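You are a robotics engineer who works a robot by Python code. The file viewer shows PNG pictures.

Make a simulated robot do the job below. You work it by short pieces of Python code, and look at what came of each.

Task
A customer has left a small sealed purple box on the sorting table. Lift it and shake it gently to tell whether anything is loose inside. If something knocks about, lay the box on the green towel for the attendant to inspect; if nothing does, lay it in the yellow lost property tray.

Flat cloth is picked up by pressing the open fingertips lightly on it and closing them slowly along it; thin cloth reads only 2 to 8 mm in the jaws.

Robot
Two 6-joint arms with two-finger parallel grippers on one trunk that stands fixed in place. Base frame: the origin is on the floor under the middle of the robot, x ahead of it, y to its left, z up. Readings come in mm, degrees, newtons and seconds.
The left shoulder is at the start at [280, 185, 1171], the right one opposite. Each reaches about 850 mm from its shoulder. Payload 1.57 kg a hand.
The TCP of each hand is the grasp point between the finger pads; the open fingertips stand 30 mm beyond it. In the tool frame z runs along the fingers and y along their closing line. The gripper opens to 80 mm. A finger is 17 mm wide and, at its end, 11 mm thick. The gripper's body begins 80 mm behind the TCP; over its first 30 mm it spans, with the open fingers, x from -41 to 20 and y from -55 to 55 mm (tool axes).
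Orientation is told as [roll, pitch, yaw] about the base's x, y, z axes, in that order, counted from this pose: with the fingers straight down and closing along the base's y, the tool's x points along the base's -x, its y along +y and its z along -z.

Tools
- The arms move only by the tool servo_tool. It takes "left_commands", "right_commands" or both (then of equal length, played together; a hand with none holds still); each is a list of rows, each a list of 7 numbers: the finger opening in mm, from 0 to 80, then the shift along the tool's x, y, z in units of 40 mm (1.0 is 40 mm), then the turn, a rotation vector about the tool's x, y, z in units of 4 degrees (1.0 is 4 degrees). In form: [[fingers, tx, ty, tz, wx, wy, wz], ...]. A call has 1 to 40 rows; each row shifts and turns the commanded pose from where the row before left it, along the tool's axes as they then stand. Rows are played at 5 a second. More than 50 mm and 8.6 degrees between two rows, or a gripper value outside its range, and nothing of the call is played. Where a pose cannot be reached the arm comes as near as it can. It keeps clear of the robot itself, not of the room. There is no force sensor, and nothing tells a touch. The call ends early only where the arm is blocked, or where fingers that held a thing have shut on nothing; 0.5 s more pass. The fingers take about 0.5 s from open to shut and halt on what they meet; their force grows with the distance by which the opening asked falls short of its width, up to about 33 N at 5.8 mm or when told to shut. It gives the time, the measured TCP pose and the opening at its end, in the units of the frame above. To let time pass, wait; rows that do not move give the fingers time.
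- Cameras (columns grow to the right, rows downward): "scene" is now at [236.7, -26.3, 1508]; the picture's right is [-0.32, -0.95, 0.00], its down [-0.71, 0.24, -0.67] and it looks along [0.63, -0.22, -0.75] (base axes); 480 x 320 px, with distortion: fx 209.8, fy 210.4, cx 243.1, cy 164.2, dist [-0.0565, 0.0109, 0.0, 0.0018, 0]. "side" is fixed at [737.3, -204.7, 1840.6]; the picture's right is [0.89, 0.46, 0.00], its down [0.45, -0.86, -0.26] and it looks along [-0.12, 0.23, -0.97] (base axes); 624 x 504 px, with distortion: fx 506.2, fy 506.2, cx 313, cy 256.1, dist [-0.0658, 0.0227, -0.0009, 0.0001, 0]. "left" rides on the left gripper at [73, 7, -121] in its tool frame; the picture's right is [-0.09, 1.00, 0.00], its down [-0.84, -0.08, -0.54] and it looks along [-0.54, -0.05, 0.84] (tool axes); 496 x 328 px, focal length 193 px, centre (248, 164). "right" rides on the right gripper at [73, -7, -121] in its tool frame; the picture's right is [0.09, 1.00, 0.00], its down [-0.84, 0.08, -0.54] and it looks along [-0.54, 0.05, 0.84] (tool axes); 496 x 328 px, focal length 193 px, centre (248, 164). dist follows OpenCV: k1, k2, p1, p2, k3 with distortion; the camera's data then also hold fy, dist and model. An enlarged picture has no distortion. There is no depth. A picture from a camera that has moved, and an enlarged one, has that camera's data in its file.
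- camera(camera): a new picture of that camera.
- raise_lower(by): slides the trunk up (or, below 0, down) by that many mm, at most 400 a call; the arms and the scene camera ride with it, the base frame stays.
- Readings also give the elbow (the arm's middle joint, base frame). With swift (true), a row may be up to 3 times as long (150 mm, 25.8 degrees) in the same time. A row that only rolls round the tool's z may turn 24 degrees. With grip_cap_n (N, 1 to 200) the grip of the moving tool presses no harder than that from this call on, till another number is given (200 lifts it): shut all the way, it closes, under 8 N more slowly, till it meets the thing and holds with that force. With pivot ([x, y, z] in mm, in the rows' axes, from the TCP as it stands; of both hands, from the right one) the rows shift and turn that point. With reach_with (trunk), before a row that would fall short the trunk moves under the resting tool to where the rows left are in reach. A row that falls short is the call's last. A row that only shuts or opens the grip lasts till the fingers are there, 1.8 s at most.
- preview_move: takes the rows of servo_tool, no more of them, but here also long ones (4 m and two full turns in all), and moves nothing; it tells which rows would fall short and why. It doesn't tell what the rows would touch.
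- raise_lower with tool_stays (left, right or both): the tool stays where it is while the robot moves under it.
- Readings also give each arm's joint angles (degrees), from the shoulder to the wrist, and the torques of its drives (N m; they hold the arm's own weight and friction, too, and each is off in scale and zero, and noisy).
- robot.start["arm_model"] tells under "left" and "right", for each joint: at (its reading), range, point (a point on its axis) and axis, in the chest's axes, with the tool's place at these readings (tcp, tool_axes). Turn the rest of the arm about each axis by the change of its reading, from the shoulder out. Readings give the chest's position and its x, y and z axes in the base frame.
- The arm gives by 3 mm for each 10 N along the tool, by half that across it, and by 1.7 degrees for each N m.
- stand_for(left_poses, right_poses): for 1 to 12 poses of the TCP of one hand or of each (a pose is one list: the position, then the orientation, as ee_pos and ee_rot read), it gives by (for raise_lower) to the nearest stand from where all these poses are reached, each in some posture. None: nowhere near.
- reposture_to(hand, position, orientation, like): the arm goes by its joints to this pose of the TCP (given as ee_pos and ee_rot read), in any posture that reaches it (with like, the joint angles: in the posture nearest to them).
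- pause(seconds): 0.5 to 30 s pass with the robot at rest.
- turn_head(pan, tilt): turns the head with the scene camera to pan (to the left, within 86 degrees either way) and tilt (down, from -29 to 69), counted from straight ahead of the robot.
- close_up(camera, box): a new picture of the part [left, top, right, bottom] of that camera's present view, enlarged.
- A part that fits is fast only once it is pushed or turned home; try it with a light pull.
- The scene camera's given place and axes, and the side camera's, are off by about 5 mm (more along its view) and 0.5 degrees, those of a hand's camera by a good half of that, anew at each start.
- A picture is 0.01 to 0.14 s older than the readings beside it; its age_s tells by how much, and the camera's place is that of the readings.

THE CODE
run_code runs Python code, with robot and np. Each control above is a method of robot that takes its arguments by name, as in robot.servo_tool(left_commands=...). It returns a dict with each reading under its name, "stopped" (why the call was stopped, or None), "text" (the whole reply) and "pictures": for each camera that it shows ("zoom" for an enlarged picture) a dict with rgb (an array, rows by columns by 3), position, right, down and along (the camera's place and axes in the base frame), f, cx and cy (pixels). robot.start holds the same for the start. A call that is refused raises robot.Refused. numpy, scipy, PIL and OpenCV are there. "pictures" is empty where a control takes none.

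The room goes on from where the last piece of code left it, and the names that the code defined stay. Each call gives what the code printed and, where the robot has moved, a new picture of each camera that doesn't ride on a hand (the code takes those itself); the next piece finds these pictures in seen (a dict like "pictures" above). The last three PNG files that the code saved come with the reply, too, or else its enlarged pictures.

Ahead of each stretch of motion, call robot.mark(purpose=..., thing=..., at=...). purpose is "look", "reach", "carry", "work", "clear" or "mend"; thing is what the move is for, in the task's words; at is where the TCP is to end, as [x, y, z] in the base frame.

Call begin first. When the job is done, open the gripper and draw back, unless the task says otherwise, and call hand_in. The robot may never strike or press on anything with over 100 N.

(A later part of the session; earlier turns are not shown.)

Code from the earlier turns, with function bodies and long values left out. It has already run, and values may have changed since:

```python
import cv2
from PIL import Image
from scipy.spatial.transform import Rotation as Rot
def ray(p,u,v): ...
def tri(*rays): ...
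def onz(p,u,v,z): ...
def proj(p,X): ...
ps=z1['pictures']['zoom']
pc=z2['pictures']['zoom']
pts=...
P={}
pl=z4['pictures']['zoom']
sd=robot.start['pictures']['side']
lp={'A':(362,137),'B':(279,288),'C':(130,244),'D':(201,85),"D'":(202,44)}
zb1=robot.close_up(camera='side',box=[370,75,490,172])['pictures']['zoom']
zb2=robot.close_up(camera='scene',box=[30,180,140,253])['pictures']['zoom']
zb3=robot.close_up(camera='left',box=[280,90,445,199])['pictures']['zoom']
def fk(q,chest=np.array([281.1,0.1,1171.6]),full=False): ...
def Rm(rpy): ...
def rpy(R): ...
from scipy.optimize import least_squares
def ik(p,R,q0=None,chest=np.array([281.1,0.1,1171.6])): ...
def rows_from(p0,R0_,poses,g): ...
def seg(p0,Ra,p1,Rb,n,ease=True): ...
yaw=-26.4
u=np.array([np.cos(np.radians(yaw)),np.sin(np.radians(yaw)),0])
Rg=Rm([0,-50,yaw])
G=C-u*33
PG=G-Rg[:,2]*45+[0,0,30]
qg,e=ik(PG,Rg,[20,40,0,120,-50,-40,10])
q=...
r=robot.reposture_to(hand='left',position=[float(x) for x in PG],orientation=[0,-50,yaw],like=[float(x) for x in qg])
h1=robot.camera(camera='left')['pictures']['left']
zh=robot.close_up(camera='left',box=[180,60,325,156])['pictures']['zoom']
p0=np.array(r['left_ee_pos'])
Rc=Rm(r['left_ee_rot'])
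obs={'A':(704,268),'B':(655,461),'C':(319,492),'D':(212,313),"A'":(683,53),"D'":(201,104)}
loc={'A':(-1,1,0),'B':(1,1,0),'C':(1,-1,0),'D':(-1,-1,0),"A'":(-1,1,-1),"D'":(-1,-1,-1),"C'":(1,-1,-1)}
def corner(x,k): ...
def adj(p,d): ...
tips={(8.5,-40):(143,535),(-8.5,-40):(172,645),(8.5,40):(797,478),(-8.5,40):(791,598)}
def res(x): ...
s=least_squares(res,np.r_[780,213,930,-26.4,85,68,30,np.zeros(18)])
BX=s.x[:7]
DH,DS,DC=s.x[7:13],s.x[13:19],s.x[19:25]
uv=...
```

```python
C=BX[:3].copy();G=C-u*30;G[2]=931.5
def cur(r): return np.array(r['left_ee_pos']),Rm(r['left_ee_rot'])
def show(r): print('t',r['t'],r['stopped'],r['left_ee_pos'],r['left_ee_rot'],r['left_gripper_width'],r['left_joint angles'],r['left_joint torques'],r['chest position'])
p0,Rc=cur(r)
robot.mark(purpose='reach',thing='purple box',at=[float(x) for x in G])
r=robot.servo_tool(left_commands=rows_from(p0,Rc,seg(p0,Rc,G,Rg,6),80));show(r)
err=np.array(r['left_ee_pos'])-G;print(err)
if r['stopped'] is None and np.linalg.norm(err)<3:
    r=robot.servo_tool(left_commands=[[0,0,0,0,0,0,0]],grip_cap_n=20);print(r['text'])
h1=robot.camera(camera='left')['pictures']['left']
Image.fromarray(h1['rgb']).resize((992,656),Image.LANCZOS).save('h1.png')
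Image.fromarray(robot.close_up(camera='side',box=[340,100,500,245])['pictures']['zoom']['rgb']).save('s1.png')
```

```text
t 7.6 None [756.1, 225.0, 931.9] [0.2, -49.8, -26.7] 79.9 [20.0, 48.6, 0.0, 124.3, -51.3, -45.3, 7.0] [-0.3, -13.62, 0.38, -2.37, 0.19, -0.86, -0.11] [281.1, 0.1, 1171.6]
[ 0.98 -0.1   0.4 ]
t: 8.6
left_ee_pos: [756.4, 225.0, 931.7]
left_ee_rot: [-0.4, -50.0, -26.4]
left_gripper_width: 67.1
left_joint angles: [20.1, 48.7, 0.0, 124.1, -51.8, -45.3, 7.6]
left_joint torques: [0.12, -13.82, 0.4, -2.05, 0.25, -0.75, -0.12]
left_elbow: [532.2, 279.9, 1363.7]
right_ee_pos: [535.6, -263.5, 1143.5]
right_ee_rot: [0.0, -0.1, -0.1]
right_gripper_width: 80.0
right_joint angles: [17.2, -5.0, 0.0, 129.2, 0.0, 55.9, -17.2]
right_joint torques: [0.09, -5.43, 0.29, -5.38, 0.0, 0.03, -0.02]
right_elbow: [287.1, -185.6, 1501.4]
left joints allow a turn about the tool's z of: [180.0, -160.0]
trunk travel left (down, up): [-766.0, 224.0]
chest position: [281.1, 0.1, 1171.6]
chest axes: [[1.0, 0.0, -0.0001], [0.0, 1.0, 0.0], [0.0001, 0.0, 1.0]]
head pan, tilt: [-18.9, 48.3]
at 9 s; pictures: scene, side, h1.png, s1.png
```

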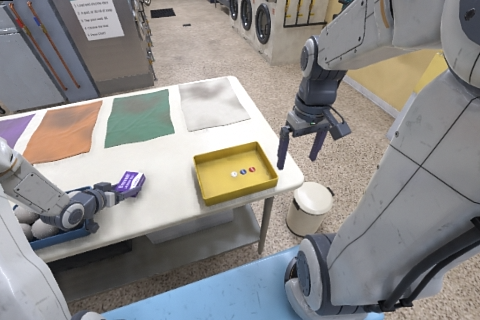

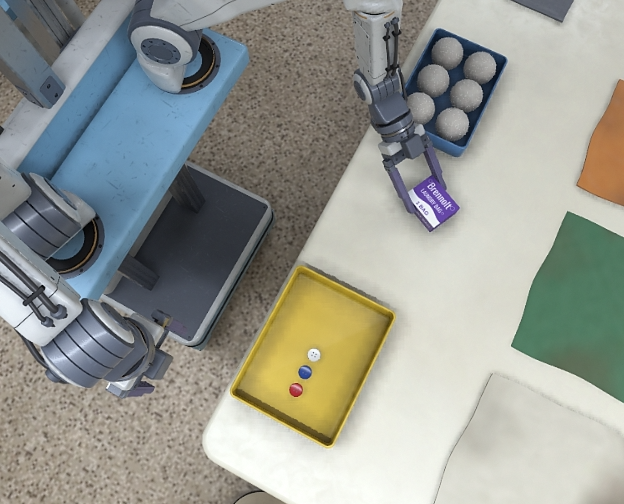

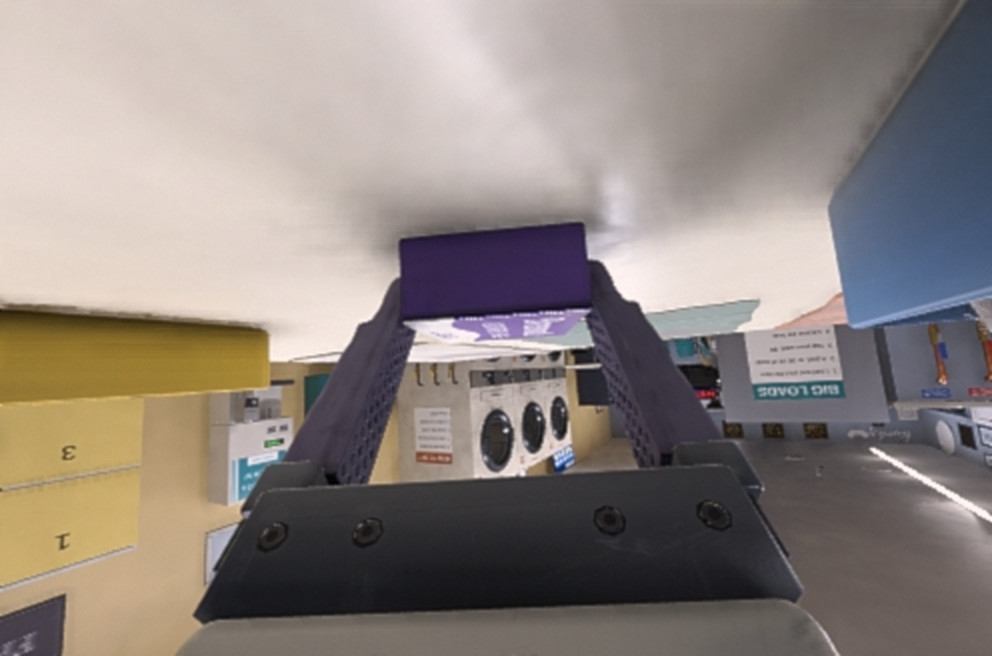

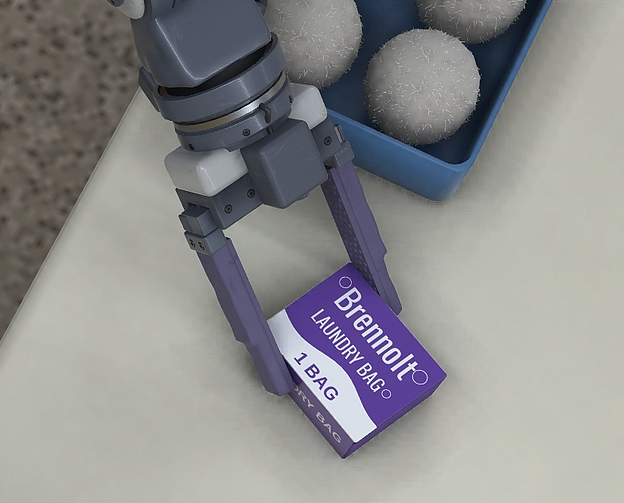

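```python
ref0=robot.close_up(camera='left',box=[185,98,315,184])['pictures']['zoom']
robot.mark(purpose='carry',thing='purple box',at=[756.4,225.0,1051.7])
r=robot.raise_lower(by=120);print(r['text'])
ref1=robot.close_up(camera='left',box=[185,98,315,184])['pictures']['zoom']
Image.fromarray(np.hstack([ref0['rgb'],ref1['rgb']])).save('h1.png')
ch=np.array(r['chest position'])
S=np.array([760,185.1,1075.]);RS=Rm([0,-50,0]);S1=S+[0,0,25];W=S1-RS[:,2]*225
def shake_path(p0,Rc,tilt,n0,amp=40,cyc=3):
    R=Rm([0,-50-tilt,0]);c=W+R[:,2]*225;a=np.array([np.cos(np.radians(tilt)),0,np.sin(np.radians(tilt))])
    low=-np.sign(tilt)*a
    ps_=seg(p0,Rc,c+low*amp,R,n0)
    for i in range(cyc): ps_+=[(c-low*amp,R)]*2+[(c+low*amp,R)]*2
    ps_+=seg(c+low*amp,R,S1,RS,6)+seg(S1,RS,S,RS,4)
    return ps_
p0,Rc=cur(r)
for tl,st in ((25,(p0,Rc)),(-25,(S,RS))):
    path=shake_path(*st,tl,7);q=np.array(r['left_joint angles']) if tl>0 else q;Q=[]
    for p,R in path: q,e=ik(p,R,q,ch);Q.append(q)
    print(tl,np.min(Q,0),np.max(Q,0),Q[-5],Q[-1],np.min([p for p,R in path],0))
print(robot.preview_move(left_commands=rows_from(p0,Rc,shake_path(p0,Rc,25,7),0))['text'])
```

```text
t: 10.5
left_ee_pos: [754.7, 225.6, 1051.3]
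left_ee_rot: [-0.4, -49.9, -26.2]
left_gripper_width: 66.6
left_joint angles: [20.1, 48.9, 0.0, 124.0, -51.8, -45.3, 7.7]
left_joint torques: [-0.02, -14.5, 0.29, -2.02, 0.18, -1.01, -0.12]
left_elbow: [531.7, 278.2, 1482.1]
right_ee_pos: [535.6, -263.5, 1261.2]
right_ee_rot: [0.0, -0.1, -0.1]
right_gripper_width: 80.0
right_joint angles: [17.1, -4.9, 0.0, 129.2, 0.0, 55.8, -17.1]
right_joint torques: [0.09, -5.85, 0.32, -5.13, 0.0, 0.09, -0.03]
right_elbow: [288.5, -188.3, 1622.1]
trunk travel left (down, up): [-886.0, 104.0]
chest position: [280.7, 0.0, 1291.5]
chest axes: [[1.0, 0.0, -0.0001], [0.0, 1.0, 0.0], [0.0001, 0.0, 1.0]]
head pan, tilt: [-18.9, 48.3]
25 [  0.02  37.35   0.   125.49 -48.88 -75.79  -1.34] [ 19.69  48.22   0.   140.56  -0.03 -41.9    6.05] [  0.02  38.15   0.   133.76  -0.03 -41.9    0.  ] [  0.02  43.03   0.   132.74  -0.03 -45.77   0.  ] [ 755.39  185.1  1057.15]
-25 [  0.02  32.88   0.   125.36  -0.05 -45.77   0.  ] [  0.03  43.3    0.   141.75  -0.03 -13.65   0.02] [  0.02  38.15   0.   133.76  -0.03 -41.9    0.  ] [  0.02  43.03   0.   132.74  -0.03 -45.77   0.  ] [ 646.48  185.1  1023.8 ]
every row is in reach
at 11 s; pictures: scene, side, h1.png
```

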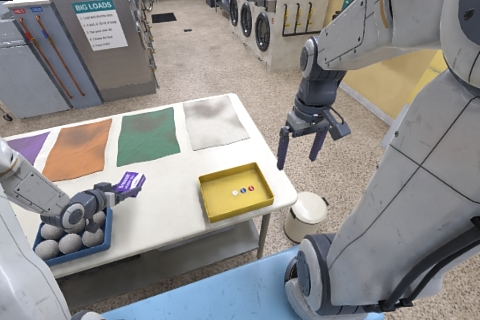

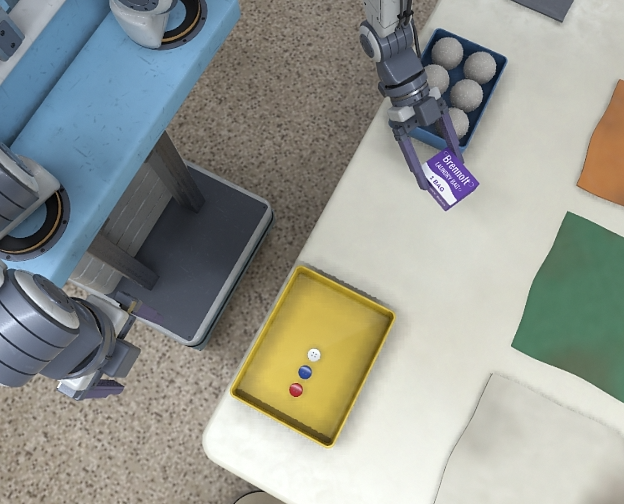

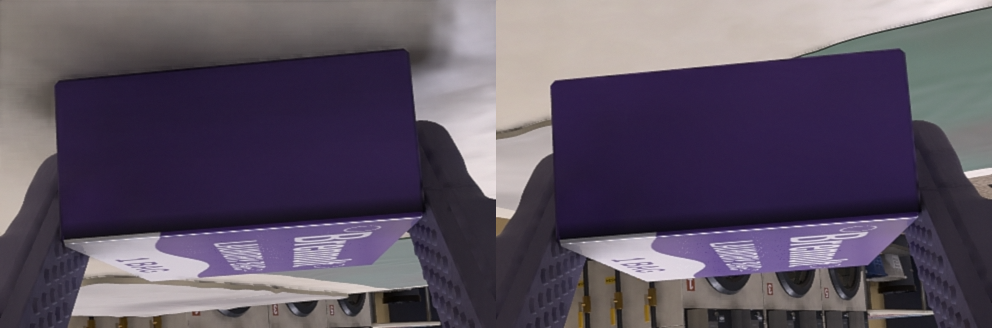

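```python
def measure(n=10):
    T=[];global r
    for i in range(n):
        r=robot.pause(seconds=0.5);T.append(r['left_joint torques'])
    T=np.array(T);show(r);print('j6',T[:,5]);
    with np.printoptions(precision=4): print('mean',T.mean(0),'\nse',T.std(0,ddof=1)/np.sqrt(n))
    return dict(T=T,r=r,pic=robot.close_up(camera='left',box=[185,98,315,184])['pictures']['zoom'])
robot.mark(purpose='work',thing='purple box',at=[float(x) for x in S])
r=robot.servo_tool(left_commands=rows_from(p0,Rc,shake_path(p0,Rc,25,7),0),swift=True);print(r['text'])
M=[measure(8)]
Image.fromarray(np.hstack([ref1['rgb'],M[-1]['pic']['rgb']])).save('h1.png')
```

```text
t: 11.8
left_ee_pos: [759.6, 210.6, 1094.8]
left_ee_rot: [2.3, -58.9, -18.9]
left_gripper_width: 37.5
left_joint angles: [15.1, 44.7, 0.0, 132.6, -32.1, -56.6, 0.3]
left_joint torques: [-0.43, -12.78, 0.44, -1.75, 0.05, -0.85, -0.13]
left_elbow: [529.8, 250.1, 1499.5]
right_ee_pos: [536.8, -264.1, 1262.0]
right_ee_rot: [0.0, -0.1, -0.1]
right_gripper_width: 80.0
right_joint angles: [17.1, -5.1, 0.0, 129.1, 0.0, 55.9, -17.1]
right_joint torques: [0.22, -5.54, 0.29, -5.42, 0.0, 0.04, -0.03]
right_elbow: [286.5, -188.5, 1621.4]
left joints allow a turn about the tool's z of: [170.0, -170.0]
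trunk travel left (down, up): [-886.0, 104.0]
chest position: [280.6, 0.1, 1291.3]
chest axes: [[1.0, 0.0, -0.0001], [0.0, 1.0, 0.0], [0.0001, 0.0, 1.0]]
head pan, tilt: [-18.9, 48.3]
stopped in row 3 (left hand): the held thing left the tool; the commanded pose is now the measured one
t 16.5 None [759.9, 210.5, 1094.9] [2.3, -58.9, -18.9] 0.0 [15.0, 44.6, 0.0, 132.6, -32.1, -56.6, 0.3] [0.15, -13.21, 0.43, -1.82, 0.04, -0.93, -0.1] [280.6, 0.0, 1291.3]
j6 [-0.85 -0.93 -0.93 -0.93 -0.92 -0.92 -0.94 -0.93]
mean [  0.0738 -13.2188   0.4275  -1.795    0.0488  -0.9187  -0.085 ] 
se [0.0348 0.0633 0.0154 0.0334 0.0103 0.0101 0.0042]
at 17 s; pictures: scene, side, h1.png
```

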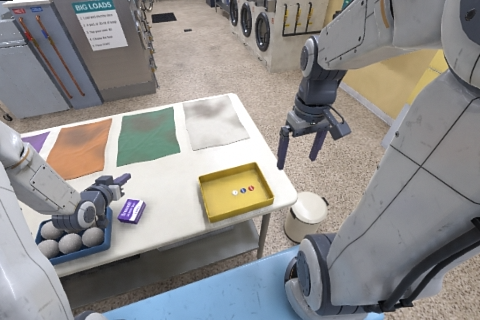

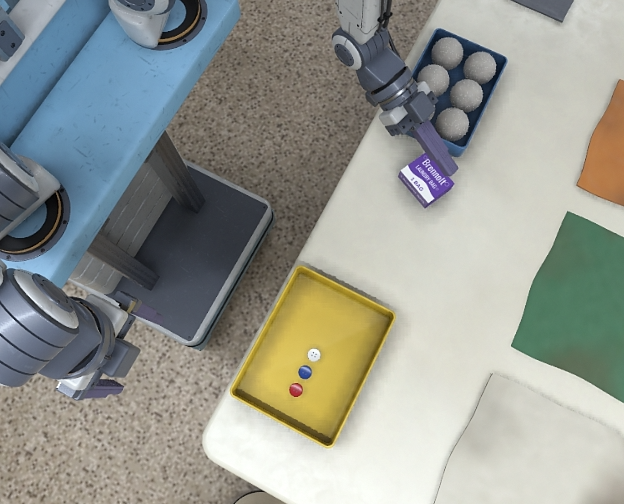

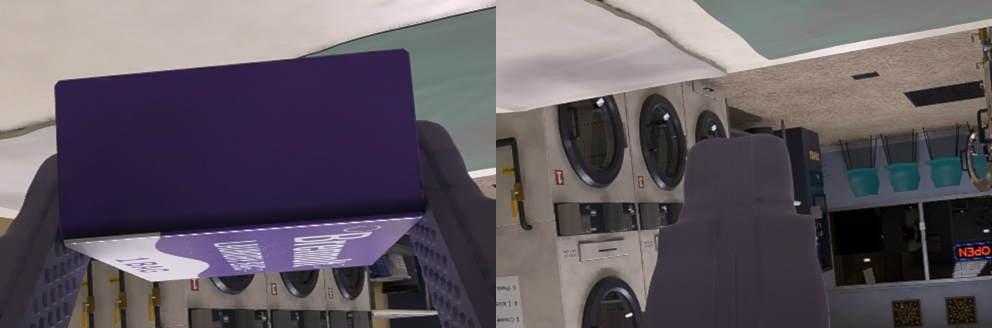

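```python
ps2=robot.close_up(camera='side',box=[375,135,479,219])['pictures']['zoom']
pc2=robot.close_up(camera='scene',box=[92,184,172,238])['pictures']['zoom']
hh=robot.camera(camera='left')['pictures']['left']
Image.fromarray(ps2['rgb']).resize((1248,1008),Image.LANCZOS).save('a.png')
Image.fromarray(pc2['rgb']).resize((960,640),Image.LANCZOS).save('b.png')
Image.fromarray(hh['rgb']).resize((992,656),Image.LANCZOS).save('c.png')
```

```text
at 17 s; pictures: a.png, b.png, c.png
```

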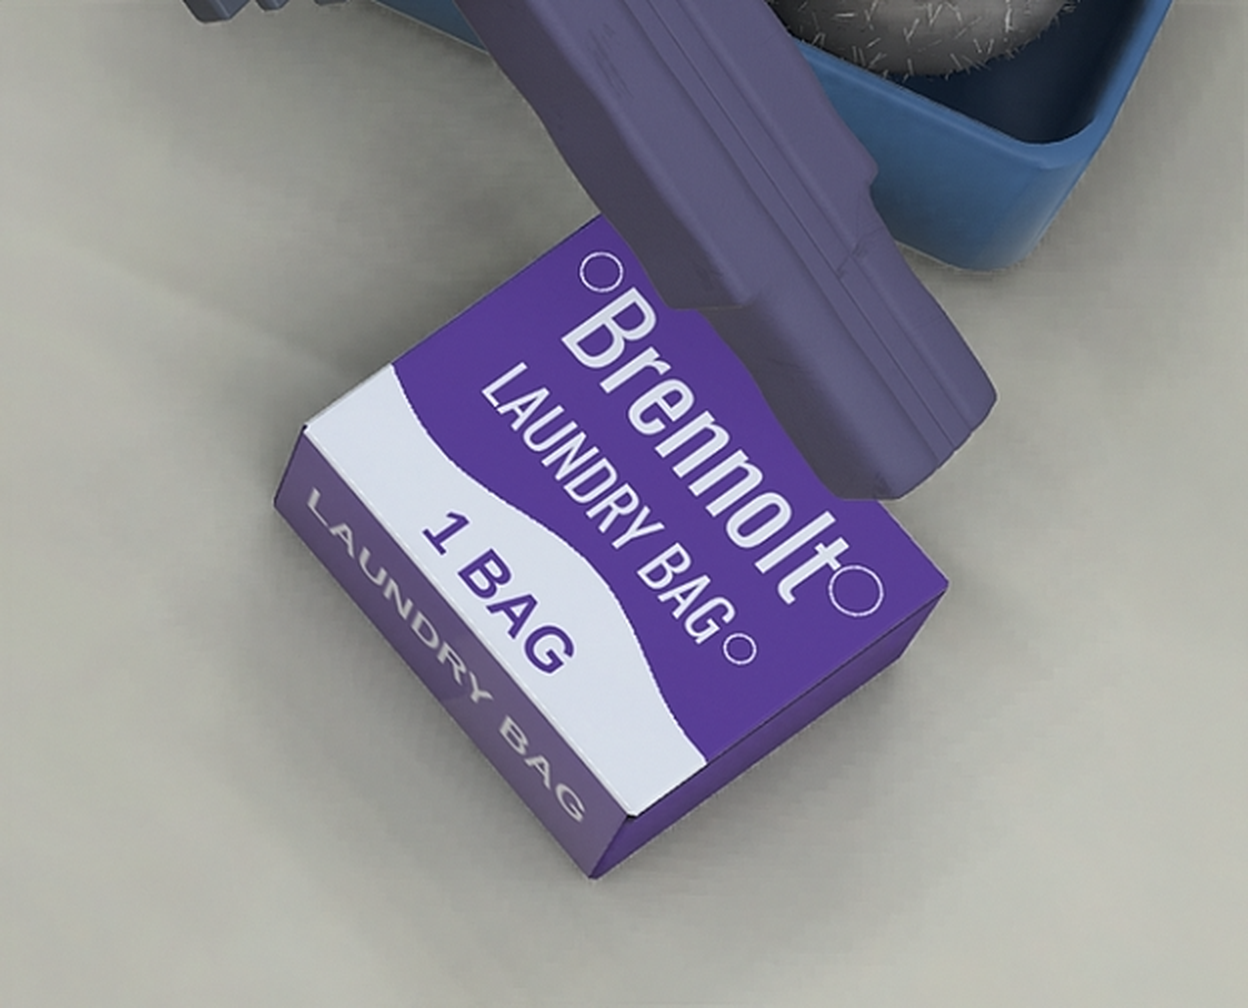

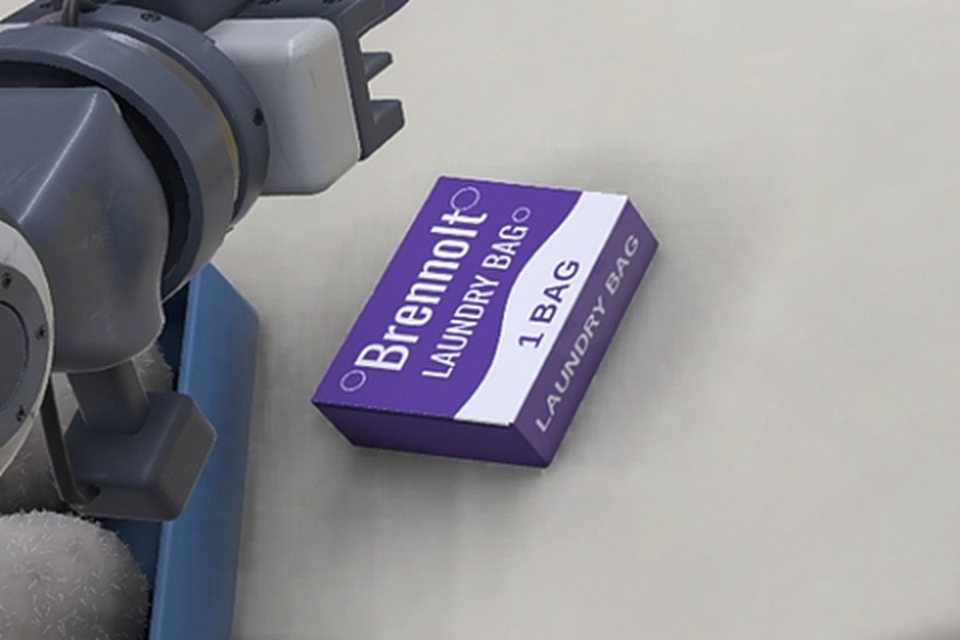

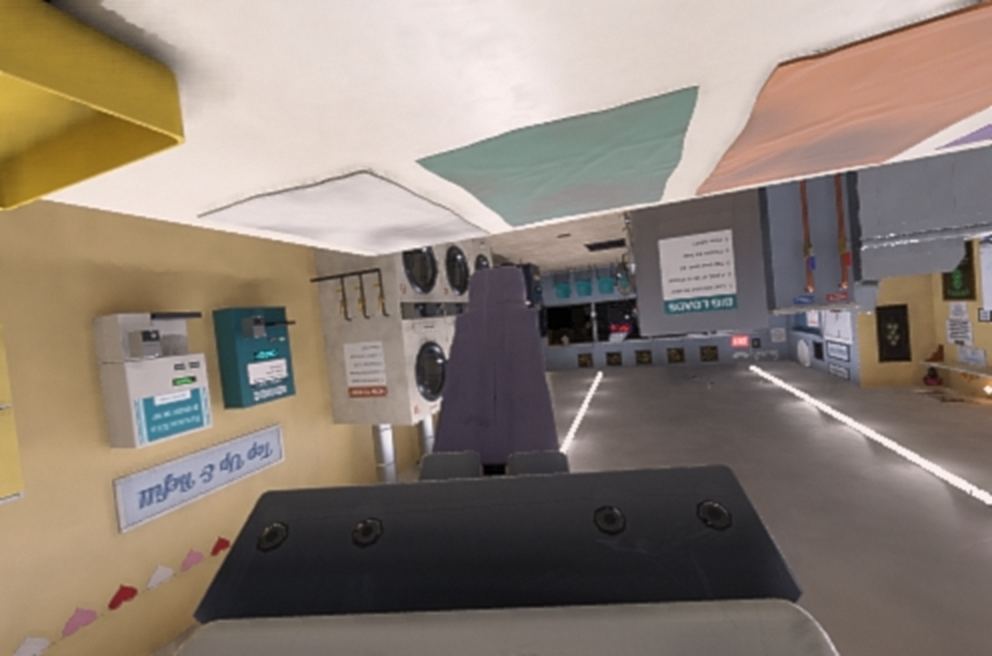

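```python
o_s={'B':(949,583),'C':(631,817),'D':(304,426),"D'":(273,503),"C'":(594,881)}
o_c={'A':(311,402),'B':(441,176),'C':(627,195),'D':(513,425),"D'":(547,469),"C'":(659,244),"A'":(354,446)}
def res2(x):
    b=np.r_[x[0],x[1],BX[2],x[2],BX[4:]];o=[]
    for k,v in o_s.items():o+=list(proj(adj(ps2,DS),corner(b,k))-np.array(v)/2)
    for k,v in o_c.items():o+=list(0.5*(proj(adj(pc2,DC),corner(b,k))-np.array(v)/2))
    return np.array(o)
s2=least_squares(res2,[750,240,-24]);print(s2.x,s2.fun)
B2=np.r_[s2.x[:2],BX[2],s2.x[2],BX[4:]]
for k in 'ABCD':print(k,corner(B2,k))
# basket outline and balls
zs=adj(zb1,DS)
for uv in [(107,207),(112,218),(121,225),(470,383),(150,115)]:print('rim',onz(zs,*uv,944))
print('ball',tri(ray(zs,251,179),ray(adj(zb2,DC),189,179),ray(adj(zb3,DH),147,139)))
print('ball',tri(ray(zs,423,257),ray(adj(zb2,DC),209,93)))
# camera housing views
p0,Rc=cur(r)
ca=robot.close_up(camera='scene',box=[62,194,142,248])['pictures']['zoom']
rr=robot.camera(camera='right')['pictures']['right'];print(proj(rr,p0+Rc@[80,7,-130]))
cb=robot.close_up(camera='scene',box=[298,100,378,154])['pictures']['zoom']
def camcorners(side=1,w=42,h=42,d=23):
    rt=np.array([-.09*side,1,0]);dn=np.array([-.84,-.08*side,-.54]);al=np.array([-.54,-.05*side,.84])
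    return np.array([np.array([73.5,7*side,-121.5])+a*rt*w/2+b*dn*h/2-c*al*d for a in(-1,1) for b in(-1,1) for c in(0,1)])
for nm,pic,pp,RR,sg in (('a',ca,p0,Rc,1),('b',cb,np.array(r['right_ee_pos']),Rm(r['right_ee_rot']),-1)):
    im=np.array(Image.fromarray(pic['rgb']).resize((960,640),Image.LANCZOS));cs=camcorners(sg)
    uv=[tuple(int(t) for t in 2*proj(adj(pic,DC),pp+RR@c)) for c in cs]
    for i in range(8):
        for j in (1,2,4):
            if i^j>i: cv2.line(im,uv[i],uv[i^j],(255,0,0),1)
    Image.fromarray(im).save(nm+'.png')
```

```text
[752.49 251.16 -25.75] [-1.    0.88  1.35 -1.53 -0.22  0.33  0.11 -0.67 -0.46 -1.1   1.19 -0.65
  0.72 -0.27  0.48 -0.26  0.16 -0.89  0.93 -1.16  0.33 -0.95  1.08 -0.83]
A [729.02 299.43 931.91]
B [804.88 262.83 931.91]
C [775.96 202.89 931.91]
D [700.1  239.49 931.91]
rim [632.01 334.19 944.  ]
rim [635.79 330.77 944.  ]
rim [640.2  329.65 944.  ]
rim [787.35 330.63 944.  ]
rim [629.7  378.65 944.  ]
ball (array([675.75, 378.79, 933.44]), [0.5639811933786611, 1.4122578228090708, 0.8710484511359623])
ball (array([749.99, 376.67, 937.58]), [0.9059789776539886, 0.9059789776535944])
[530.93 170.42]
at 17 s; pictures: a.png, b.png
```

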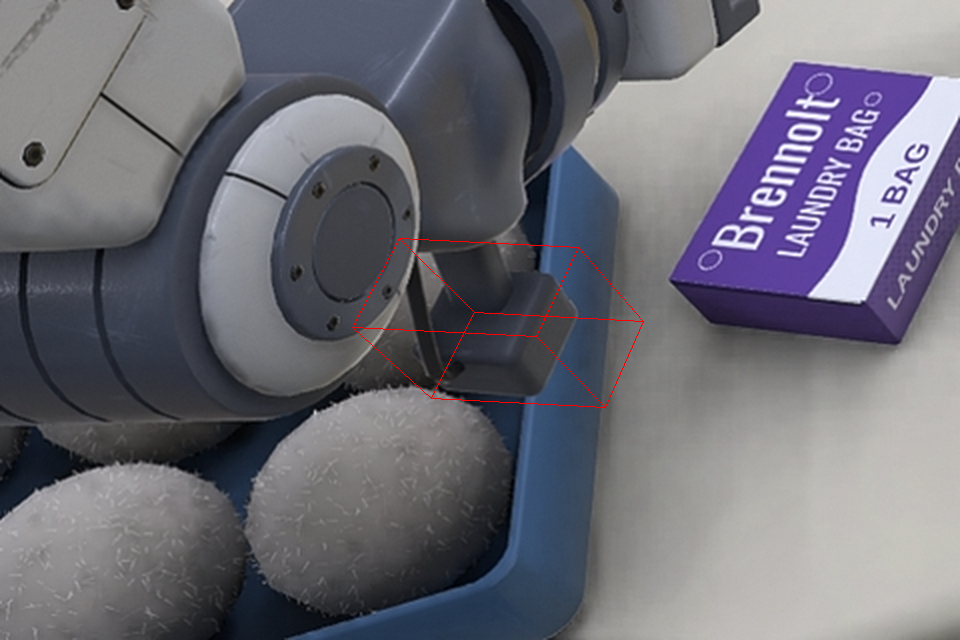

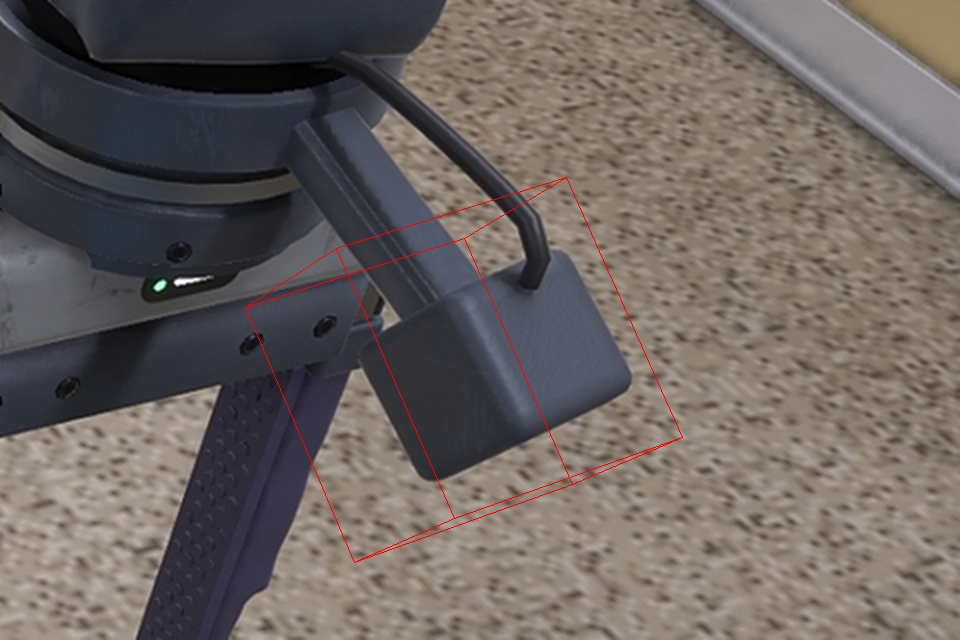

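```python
yaw=float(B2[3]);u=np.array([np.cos(np.radians(yaw)),np.sin(np.radians(yaw)),0]);Rg=Rm([0,-50,yaw])
G=B2[:3]-u*18;G[2]=930.0
def bez(ctrl,Ra,Rb,n,rot_end=1.0,rot_start=0.0):
    ctrl=[np.array(c,float) for c in ctrl];rv=Rot.from_matrix(Ra.T@Rb).as_rotvec();out=[]
    for i in range(1,n+1):
        s=0.5-0.5*np.cos(np.pi*i/n);c=ctrl
        while len(c)>1:c=[a*(1-s)+b*s for a,b in zip(c,c[1:])]
        w=np.clip((i/n-rot_start)/(rot_end-rot_start),0,1);w=0.5-0.5*np.cos(np.pi*w)
        out.append((c[0],Ra@Rot.from_rotvec(rv*w).as_matrix()))
    return out
p0,Rc=cur(r)
path=bez([p0,G-u*10+[0,0,120],G-u*6+[0,0,70],G-u*3+[0,0,30],G],Rc,Rg,12,0.6)
for p,R in path:print(p,'lat',round(float((p-G)@Rg[:,1]),1),'cam',(p+(R@camcorners(1,28,28,22).T).T)[4])
robot.mark(purpose='mend',thing='purple box',at=[float(x) for x in G])
r=robot.servo_tool(left_commands=rows_from(p0,Rc,path,80),grip_cap_n=200);show(r);print(np.array(r['left_ee_pos'])-G)
h1=robot.camera(camera='left')['pictures']['left']
Image.fromarray(h1['rgb']).resize((992,656),Image.LANCZOS).save('h1.png')
Image.fromarray(robot.close_up(camera='side',box=[330,80,490,225])['pictures']['zoom']['rgb']).save('s1.png')
Image.fromarray(robot.close_up(camera='right',box=[390,140,496,230])['pictures']['zoom']['rgb']).save('r1.png')
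```

```text
[ 757.74  214.01 1091.83] lat -31.2 cam [ 629.78  277.4  1080.2 ]
[ 752.09  223.25 1082.75] lat -25.3 cam [ 625.22  289.25 1074.  ]
[ 745.    235.09 1068.12] lat -17.7 cam [ 619.92  304.82 1063.55]
[ 738.69  246.09 1048.97] lat -10.6 cam [ 615.89  319.91 1049.07]
[ 734.54  254.   1026.93] lat -5.2 cam [ 614.12  331.5  1031.31]
[ 732.8   258.34 1004.06] lat -2.1 cam [ 614.26  338.47 1011.54]
[732.81 259.96 982.43] lat -0.6 cam [615.15 341.23 991.28]
[733.67 260.09 963.69] lat -0.1 cam [616.04 341.4  972.58]
[734.7  259.72 948.85] lat -0.0 cam [617.07 341.03 957.74]
[735.55 259.33 938.31] lat -0.0 cam [617.92 340.64 947.2 ]
[736.09 259.07 932.06] lat -0.0 cam [618.46 340.38 940.95]
[736.28 258.98 930.  ] lat 0.0 cam [618.65 340.29 938.89]
t 19.3 None [736.8, 260.2, 930.8] [-0.1, -50.3, -25.5] 80.2 [26.4, 70.6, 0.0, 113.7, -49.3, -53.0, -4.1] [0.12, -14.74, 0.4, -1.09, 0.03, -0.89, -0.12] [280.6, 0.0, 1291.3]
[0.52 1.22 0.8 ]
at 19 s; pictures: scene, side, h1.png, s1.png, r1.png
```

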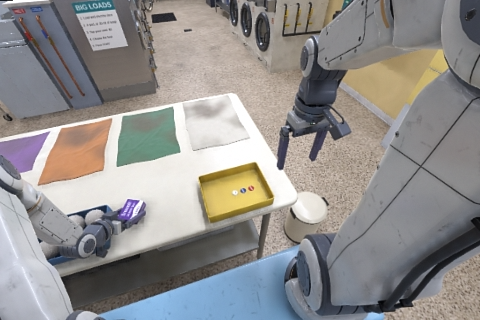

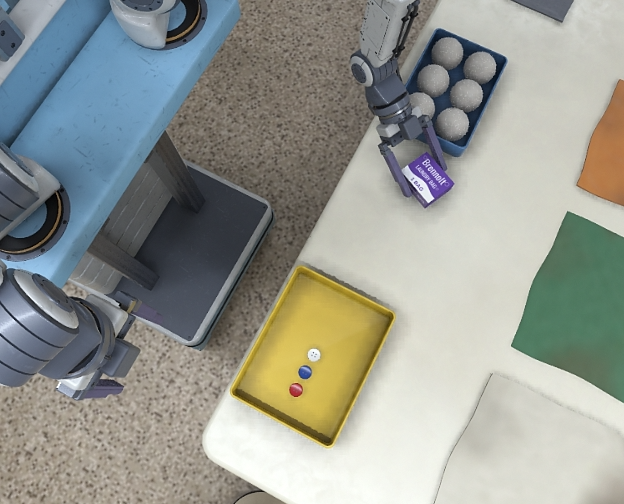

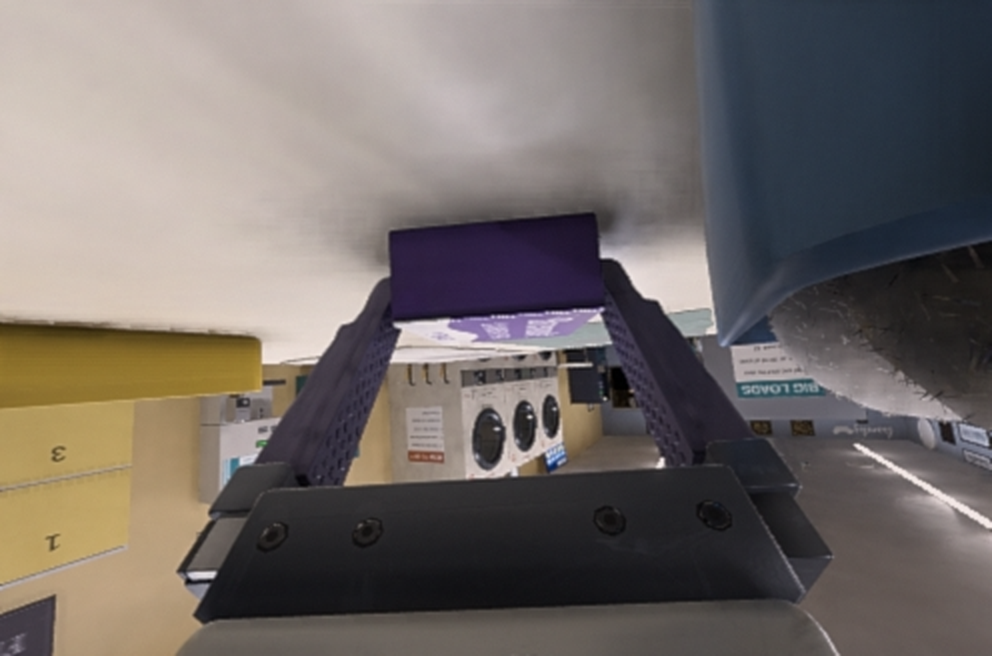

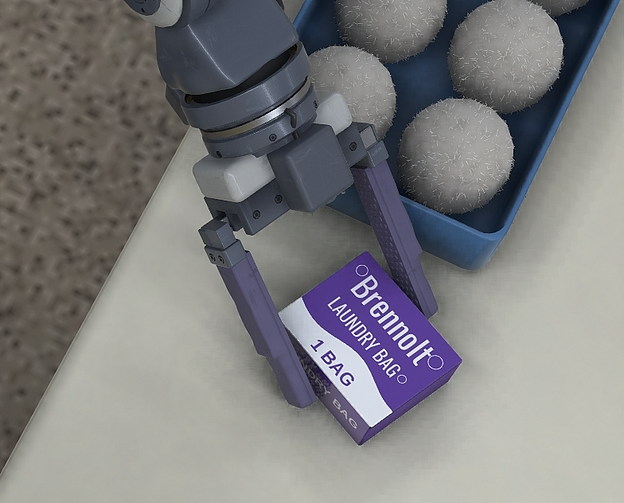

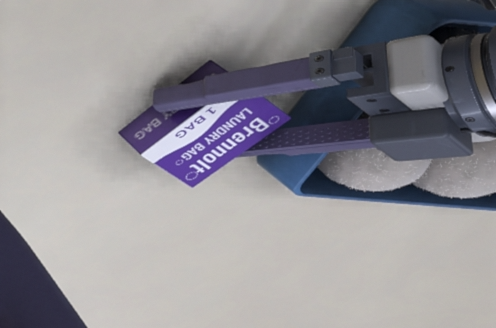

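```python
r=robot.servo_tool(left_commands=[[0,0,0,0,0,0,0]]);show(r)
ref0=robot.close_up(camera='left',box=[185,98,315,184])['pictures']['zoom']
def shake_geo(tilt,amp=35):
    R=Rm([0,-50-tilt,0]);c=W+R[:,2]*225;a=np.array([np.cos(np.radians(tilt)),0,np.sin(np.radians(tilt))])
    return R,c,-np.sign(tilt)*a*amp
Ru,cu,lu=shake_geo(25)
if 60<r['left_gripper_width']<68:
    p0,Rc=G,Rg
    path=bez([p0,p0+[0,0,60],p0+[0,0,130],cu+lu],Rc,Ru,14,1.0,0.3)
    print(min((p+(R@camcorners(1,28,28,22).T).T)[:,2].min() for p,R in path))
    robot.mark(purpose='carry',thing='purple box',at=[float(x) for x in cu+lu])
    r=robot.servo_tool(left_commands=rows_from(p0,Rc,path,0));print(r['text']);print(cu+lu)
    ref1=robot.close_up(camera='left',box=[185,98,315,184])['pictures']['zoom']
    Image.fromarray(np.hstack([ref0['rgb'],ref1['rgb']])).save('h1.png')
```

```text
t 20.2 None [737.0, 260.3, 930.8] [-0.1, -50.2, -25.5] 65.8 [26.3, 70.5, 0.0, 113.6, -49.4, -52.9, -4.0] [0.4, -14.5, 0.44, -1.05, -0.08, -0.8, -0.08] [280.6, 0.0, 1291.3]
939.2223197613013
t: 23.5
left_ee_pos: [772.6, 183.8, 1170.3]
left_ee_rot: [0.5, -75.2, -0.5]
left_gripper_width: 65.8
left_joint angles: [-0.1, 40.3, 0.0, 139.8, 0.0, -75.3, -0.1]
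left_joint torques: [-0.13, -12.3, 0.38, -2.13, 0.08, -1.3, -0.09]
left_elbow: [521.7, 183.7, 1519.8]
right_ee_pos: [536.8, -264.3, 1262.1]
right_ee_rot: [0.0, -0.1, -0.1]
right_gripper_width: 80.0
right_joint angles: [17.1, -5.1, 0.0, 129.1, 0.0, 56.0, -17.1]
right_joint torques: [0.15, -5.33, 0.28, -5.45, 0.02, 0.04, -0.03]
right_elbow: [286.5, -188.5, 1621.4]
left joints allow a turn about the tool's z of: [170.0, -170.0]
trunk travel left (down, up): [-886.0, 104.0]
chest position: [280.6, -0.1, 1291.3]
chest axes: [[1.0, 0.0, -0.0001], [0.0, 1.0, 0.0001], [0.0001, -0.0001, 1.0]]
head pan, tilt: [-18.9, 48.3]
[ 773.25  185.1  1171.6 ]
at 24 s; pictures: scene, side, h1.png
```

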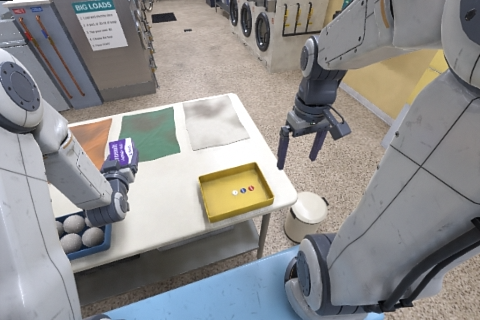

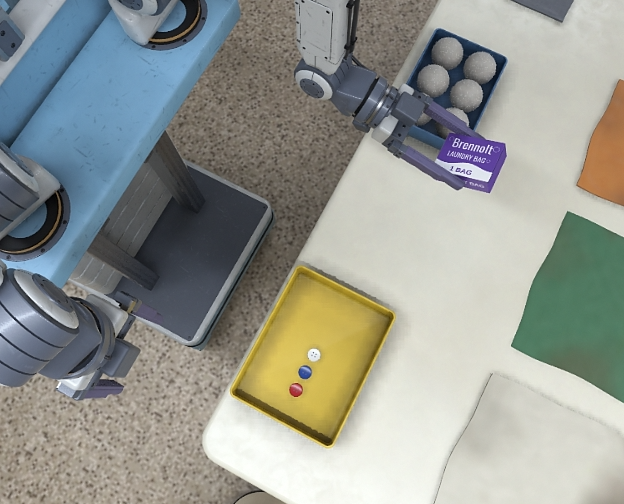

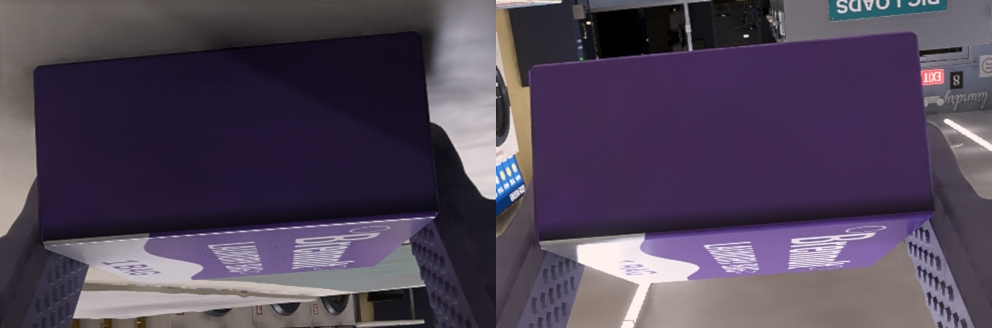

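```python
p0,Rc=cu+lu,Ru;d=-lu/np.linalg.norm(lu)
path=[]
for i in range(3): path+=[(p0+d*k,Ru) for k in (45,90,45,0)]
path+=[(p0,Ru)]+seg(p0,Ru,S1,RS,6)+[(S1,RS)]+seg(S1,RS,S,RS,4)
robot.mark(purpose='work',thing='purple box',at=[float(x) for x in S])
r=robot.servo_tool(left_commands=rows_from(p0,Rc,path,0));print(len(path),r['text'])
if r['stopped'] is None:
    M=[measure(8)]
    Image.fromarray(np.hstack([ref1['rgb'],M[-1]['pic']['rgb']])).save('h1.png')
```

```text
24 t: 28.8
left_ee_pos: [760.7, 185.0, 1074.3]
left_ee_rot: [0.0, -50.2, 0.0]
left_gripper_width: 65.8
left_joint angles: [0.1, 43.1, 0.0, 132.6, -0.3, -45.9, 0.0]
left_joint torques: [-0.11, -13.1, 0.47, -2.47, 0.07, -1.03, -0.1]
left_elbow: [531.3, 187.4, 1508.5]
right_ee_pos: [536.9, -264.2, 1262.1]
right_ee_rot: [0.0, -0.1, -0.1]
right_gripper_width: 80.0
right_joint angles: [17.1, -5.1, 0.0, 129.1, 0.0, 56.0, -17.1]
right_joint torques: [0.03, -5.29, 0.31, -5.43, -0.01, 0.05, 0.0]
right_elbow: [286.5, -188.5, 1621.4]
left joints allow a turn about the tool's z of: [170.0, -170.0]
trunk travel left (down, up): [-886.0, 104.0]
chest position: [280.7, 0.0, 1291.3]
chest axes: [[1.0, 0.0, -0.0001], [0.0, 1.0, 0.0], [0.0001, 0.0, 1.0]]
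head pan, tilt: [-18.9, 48.3]
t 32.8 None [760.8, 184.9, 1074.5] [0.0, -50.2, 0.0] 65.8 [0.1, 43.1, 0.0, 132.6, -0.3, -45.9, 0.0] [0.08, -13.37, 0.41, -2.13, 0.01, -0.96, -0.1] [280.6, 0.0, 1291.3]
j6 [-0.96 -0.96 -0.95 -0.97 -0.96 -0.94 -0.94 -0.96]
mean [  0.0938 -13.4563   0.41    -2.1763   0.02    -0.955   -0.0887] 
se [0.0091 0.0542 0.011  0.0134 0.0033 0.0038 0.003 ]
at 33 s; pictures: scene, side, h1.png
```

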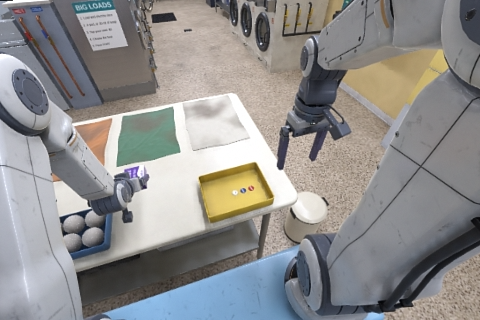

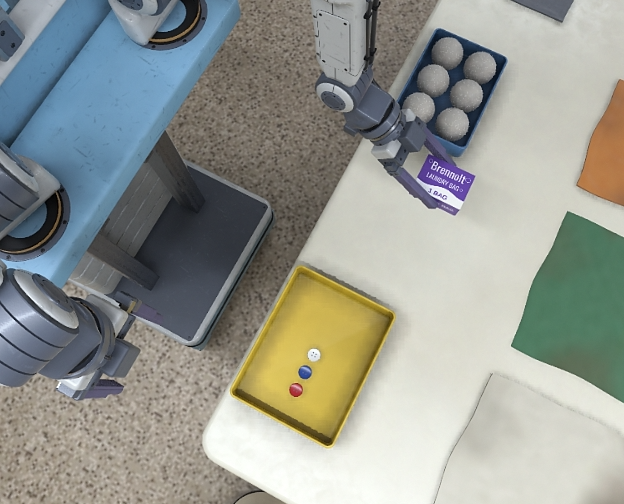

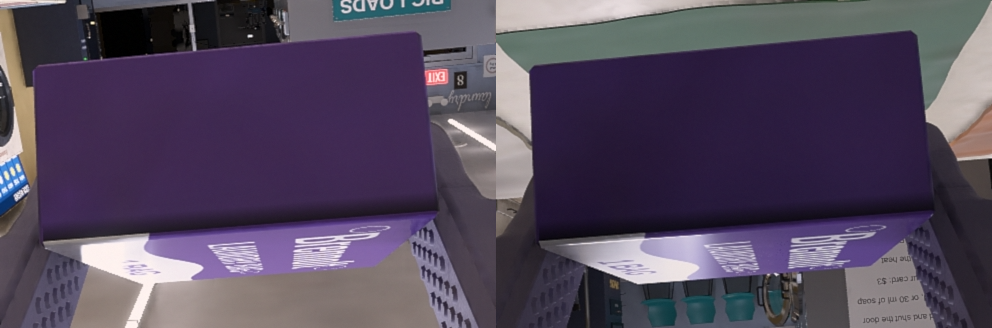

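```python
M.append(measure(8))
Rd,cd,ld=shake_geo(-25,35)
path=seg(S,RS,cd+ld,Rd,5)
for i in range(3): path+=[(cd-ld,Rd)]*2+[(cd+ld,Rd)]*2
robot.mark(purpose='work',thing='purple box',at=[float(x) for x in S])
r=robot.servo_tool(left_commands=rows_from(S,RS,path,0),swift=True);print(len(path),r['text'])
if r['stopped'] is None:
    path=seg(cd+ld,Rd,S1,RS,6)+[(S1,RS)]+seg(S1,RS,S,RS,4)
    r=robot.servo_tool(left_commands=rows_from(cd+ld,Rd,path,0));show(r)
    if r['stopped'] is None:
        M.append(measure(16))
        Image.fromarray(np.hstack([M[0]['pic']['rgb'],M[-1]['pic']['rgb']])).save('h1.png')
```

```text
t 36.9 None [760.8, 184.9, 1074.5] [0.0, -50.2, 0.0] 65.8 [0.1, 43.1, 0.0, 132.6, -0.3, -45.9, 0.0] [0.14, -13.47, 0.39, -2.14, 0.01, -0.97, -0.08] [280.6, 0.0, 1291.3]
j6 [-0.96 -0.95 -0.95 -0.95 -0.96 -0.95 -0.99 -0.97]
mean [  0.1313 -13.405    0.4225  -2.155    0.0138  -0.96    -0.0925] 
se [0.009  0.0254 0.0136 0.0145 0.0026 0.005  0.0031]
17 t: 40.8
left_ee_pos: [716.4, 183.0, 1025.4]
left_ee_rot: [0.0, -25.2, -0.2]
left_gripper_width: 65.8
left_joint angles: [-0.2, 42.8, 0.0, 126.1, 0.1, -14.0, 0.0]
left_joint torques: [-0.13, -13.44, 0.39, -2.64, 0.1, -0.58, -0.13]
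left_elbow: [532.5, 183.7, 1507.7]
right_ee_pos: [536.9, -264.1, 1262.0]
right_ee_rot: [0.0, -0.1, -0.1]
right_gripper_width: 80.0
right_joint angles: [17.1, -5.1, 0.0, 129.2, 0.0, 55.9, -17.1]
right_joint torques: [0.0, -5.03, 0.33, -5.56, -0.02, 0.11, 0.0]
right_elbow: [286.5, -188.5, 1621.4]
left joints allow a turn about the tool's z of: [170.0, -170.0]
trunk travel left (down, up): [-886.0, 104.0]
chest position: [280.7, 0.0, 1291.2]
chest axes: [[1.0, 0.0001, -0.0002], [-0.0001, 1.0, 0.0], [0.0002, 0.0, 1.0]]
head pan, tilt: [-18.9, 48.3]
t 43.4 None [761.0, 186.0, 1074.8] [0.2, -49.7, -0.2] 65.8 [0.0, 43.0, 0.0, 132.5, 0.1, -45.4, -0.2] [-0.31, -13.05, 0.34, -2.48, 0.11, -1.0, -0.14] [280.7, 0.0, 1291.3]
t 51.6 None [761.0, 185.9, 1074.9] [0.2, -49.7, -0.2] 65.8 [0.0, 43.0, 0.0, 132.5, 0.2, -45.3, -0.2] [0.18, -13.38, 0.4, -2.16, 0.01, -0.93, -0.1] [280.6, 0.0, 1291.3]
j6 [-0.94 -0.96 -0.95 -0.95 -0.96 -0.93 -0.95 -0.96 -0.95 -0.94 -0.94 -0.94
 -0.96 -0.96 -0.97 -0.93]
mean [  0.125  -13.4369   0.4113  -2.1863   0.0188  -0.9494  -0.0913] 
se [0.0114 0.028  0.0085 0.0129 0.0015 0.003  0.0022]
at 52 s; pictures: scene, side, h1.png
```

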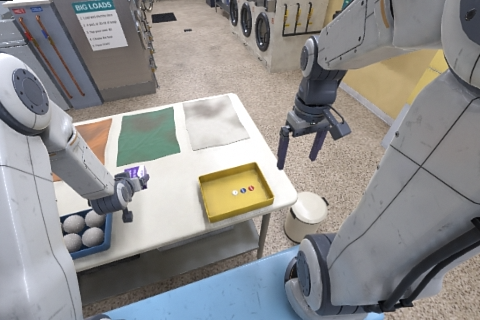

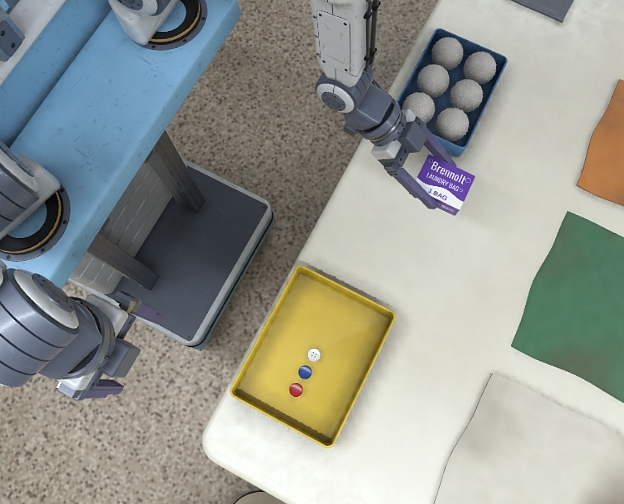

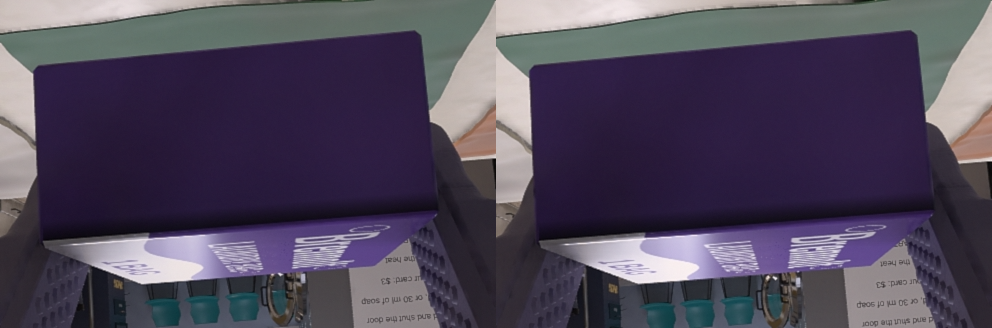

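```python
def gray(p): return cv2.cvtColor(np.ascontiguousarray(p['rgb']),cv2.COLOR_RGB2GRAY).astype(np.float32)
def reg(a,b,box,mode=cv2.MOTION_TRANSLATION):
    l,t,rr_,bb=box;m=np.zeros(a.shape,np.uint8);m[t:bb,l:rr_]=1
    w=np.eye(2,3,dtype=np.float32)
    cc,w=cv2.findTransformECC(a,b,w,mode,(3,200,1e-7),m,3)
    return w[:,2],cc
with np.printoptions(precision=3):
  for nm,a,b in (('N-N',M[0],M[1]),('N-F',M[1],M[2])):
    A_,B_=gray(a['pic']),gray(b['pic'])
    for k,bx in {'bg pots':(130,290,330,324),'bg towel':(10,3,250,35),'box text':(95,245,360,262),'box text2':(200,235,370,262),'finger L':(20,270,65,320),'finger R':(425,240,470,310)}.items():
        print(nm,k,*reg(A_,B_,bx))
print(M[0]['pic']['f'],M[1]['pic']['along'],M[2]['pic']['along'])
```

```text
N-N bg pots [-0.018  0.031] 0.9978312572953053
N-N bg towel [0.159 0.023] 0.9997593640544021
N-N box text [-0.012 -0.003] 0.9998835775933431
N-N box text2 [-0.009 -0.001] 0.9998345026009193
N-N finger L [0.017 0.017] 0.996198629938445
N-N finger R [-0.002  0.009] 0.9996006768749739
N-F bg pots [-0.932  3.819] 0.9754270823341996
N-F bg towel [1.26  3.185] 0.9967468479984457
N-F box text [-0.094 -0.245] 0.9941371084296835
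N-F box text2 [-0.072 -0.276] 0.9915030821911288
N-F finger L [ 0.034 -0.144] 0.9801798083911174
N-F finger R [0.11  0.042] 0.9903955139165098
736.1 [ 0.99 -0.05 -0.12] [ 0.99 -0.05 -0.13]
at 52 s; pictures: none, as the robot has not moved
```

```python
import time
def Rtp(th,ph): return Rm([0,-th,0])@Rot.from_euler('z',ph,degrees=True).as_matrix()
def measure2(n,pics=True):
    global r
    t0=time.time();robot.pause(seconds=0.5);T=[];TR=[]
    for i in range(n):
        r=robot.pause(seconds=0.5);T.append(r['left_joint torques']);TR.append(r['right_joint torques'])
    T=np.array(T);TR=np.array(TR);show(r)
    with np.printoptions(precision=4): print('mean',T.mean(0),'\nsd',T.std(0,ddof=1),'\nright',TR.mean(0),'wall',round(time.time()-t0,1))
    return dict(T=T,TR=TR,r=r,pics=[robot.camera(camera='left')['pictures']['left'] for i in range(2)],zoom=robot.close_up(camera='left',box=[124,82,372,246])['pictures']['zoom'])
K={}
K['F']=measure2(16)
def side_shake(p0,Rc,th,ph,dz,n0):
    R=Rtp(th,ph);c=W+[0,0,dz]+R[:,2]*225;low=np.array([0,1.,0])*35*(-np.sign(R[2,1]))
    path=seg(p0,Rc,c+low,R,n0)
    for i in range(3): path+=[(c-low,R)]*2+[(c+low,R)]*2
    return path
path=side_shake(S,RS,85,38,-70,8);print(path[-1][0],ik(*path[-1],r['left_joint angles'],ch))
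rows=rows_from(S,RS,path,0);pv=robot.preview_move(left_commands=rows)['text'];print(pv)
if pv.startswith('every'):
    robot.mark(purpose='work',thing='purple box',at=[float(x) for x in path[-1][0]])
    r=robot.servo_tool(left_commands=rows,swift=True);show(r);cmd=path[-1]
    if r['stopped'] is None: K['U']=measure2(16)
    Image.fromarray(K['U']['pics'][0]['rgb']).save('h1.png')
```

```text
t 60.2 None [761.0, 185.9, 1074.9] [0.2, -49.7, -0.2] 65.8 [0.0, 43.0, 0.0, 132.5, 0.2, -45.3, -0.2] [0.04, -13.43, 0.4, -2.11, 0.01, -0.95, -0.08] [280.6, 0.0, 1291.3]
mean [  0.1188 -13.4156   0.4113  -2.2056   0.02    -0.9562  -0.0913] 
sd [0.0322 0.0572 0.0376 0.0506 0.0063 0.0131 0.0062] 
right [ 0.0338 -5.4013  0.3019 -5.4269 -0.005   0.0388 -0.0181] wall 7.2
[ 811.78  150.1  1155.02] (array([ -6.48,  51.83,   0.  , 129.49,   6.47, -86.32, -37.85]), 0.0)
every row is in reach
t 64.8 None [809.8, 150.5, 1155.3] [81.9, -51.5, -83.7] 65.8 [-6.5, 51.8, 0.0, 129.7, 6.5, -86.5, -38.0] [0.26, -14.9, 0.42, -1.65, -0.01, -1.15, -0.13] [280.6, 0.1, 1291.3]
t 73.5 None [810.0, 150.4, 1154.9] [81.8, -51.5, -83.7] 65.8 [-6.4, 51.8, 0.0, 129.6, 6.3, -86.4, -38.1] [0.11, -14.43, 0.37, -1.88, 0.01, -1.24, -0.09] [280.6, 0.0, 1291.3]
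mean [  0.1206 -14.4812   0.3962  -1.865    0.0169  -1.2419  -0.1006] 
sd [0.0454 0.0627 0.0359 0.0385 0.0095 0.0054 0.0077] 
right [ 0.0394 -5.395   0.3    -5.4175 -0.0062  0.0369 -0.0213] wall 6.7
at 73 s; pictures: scene, side, h1.png
```

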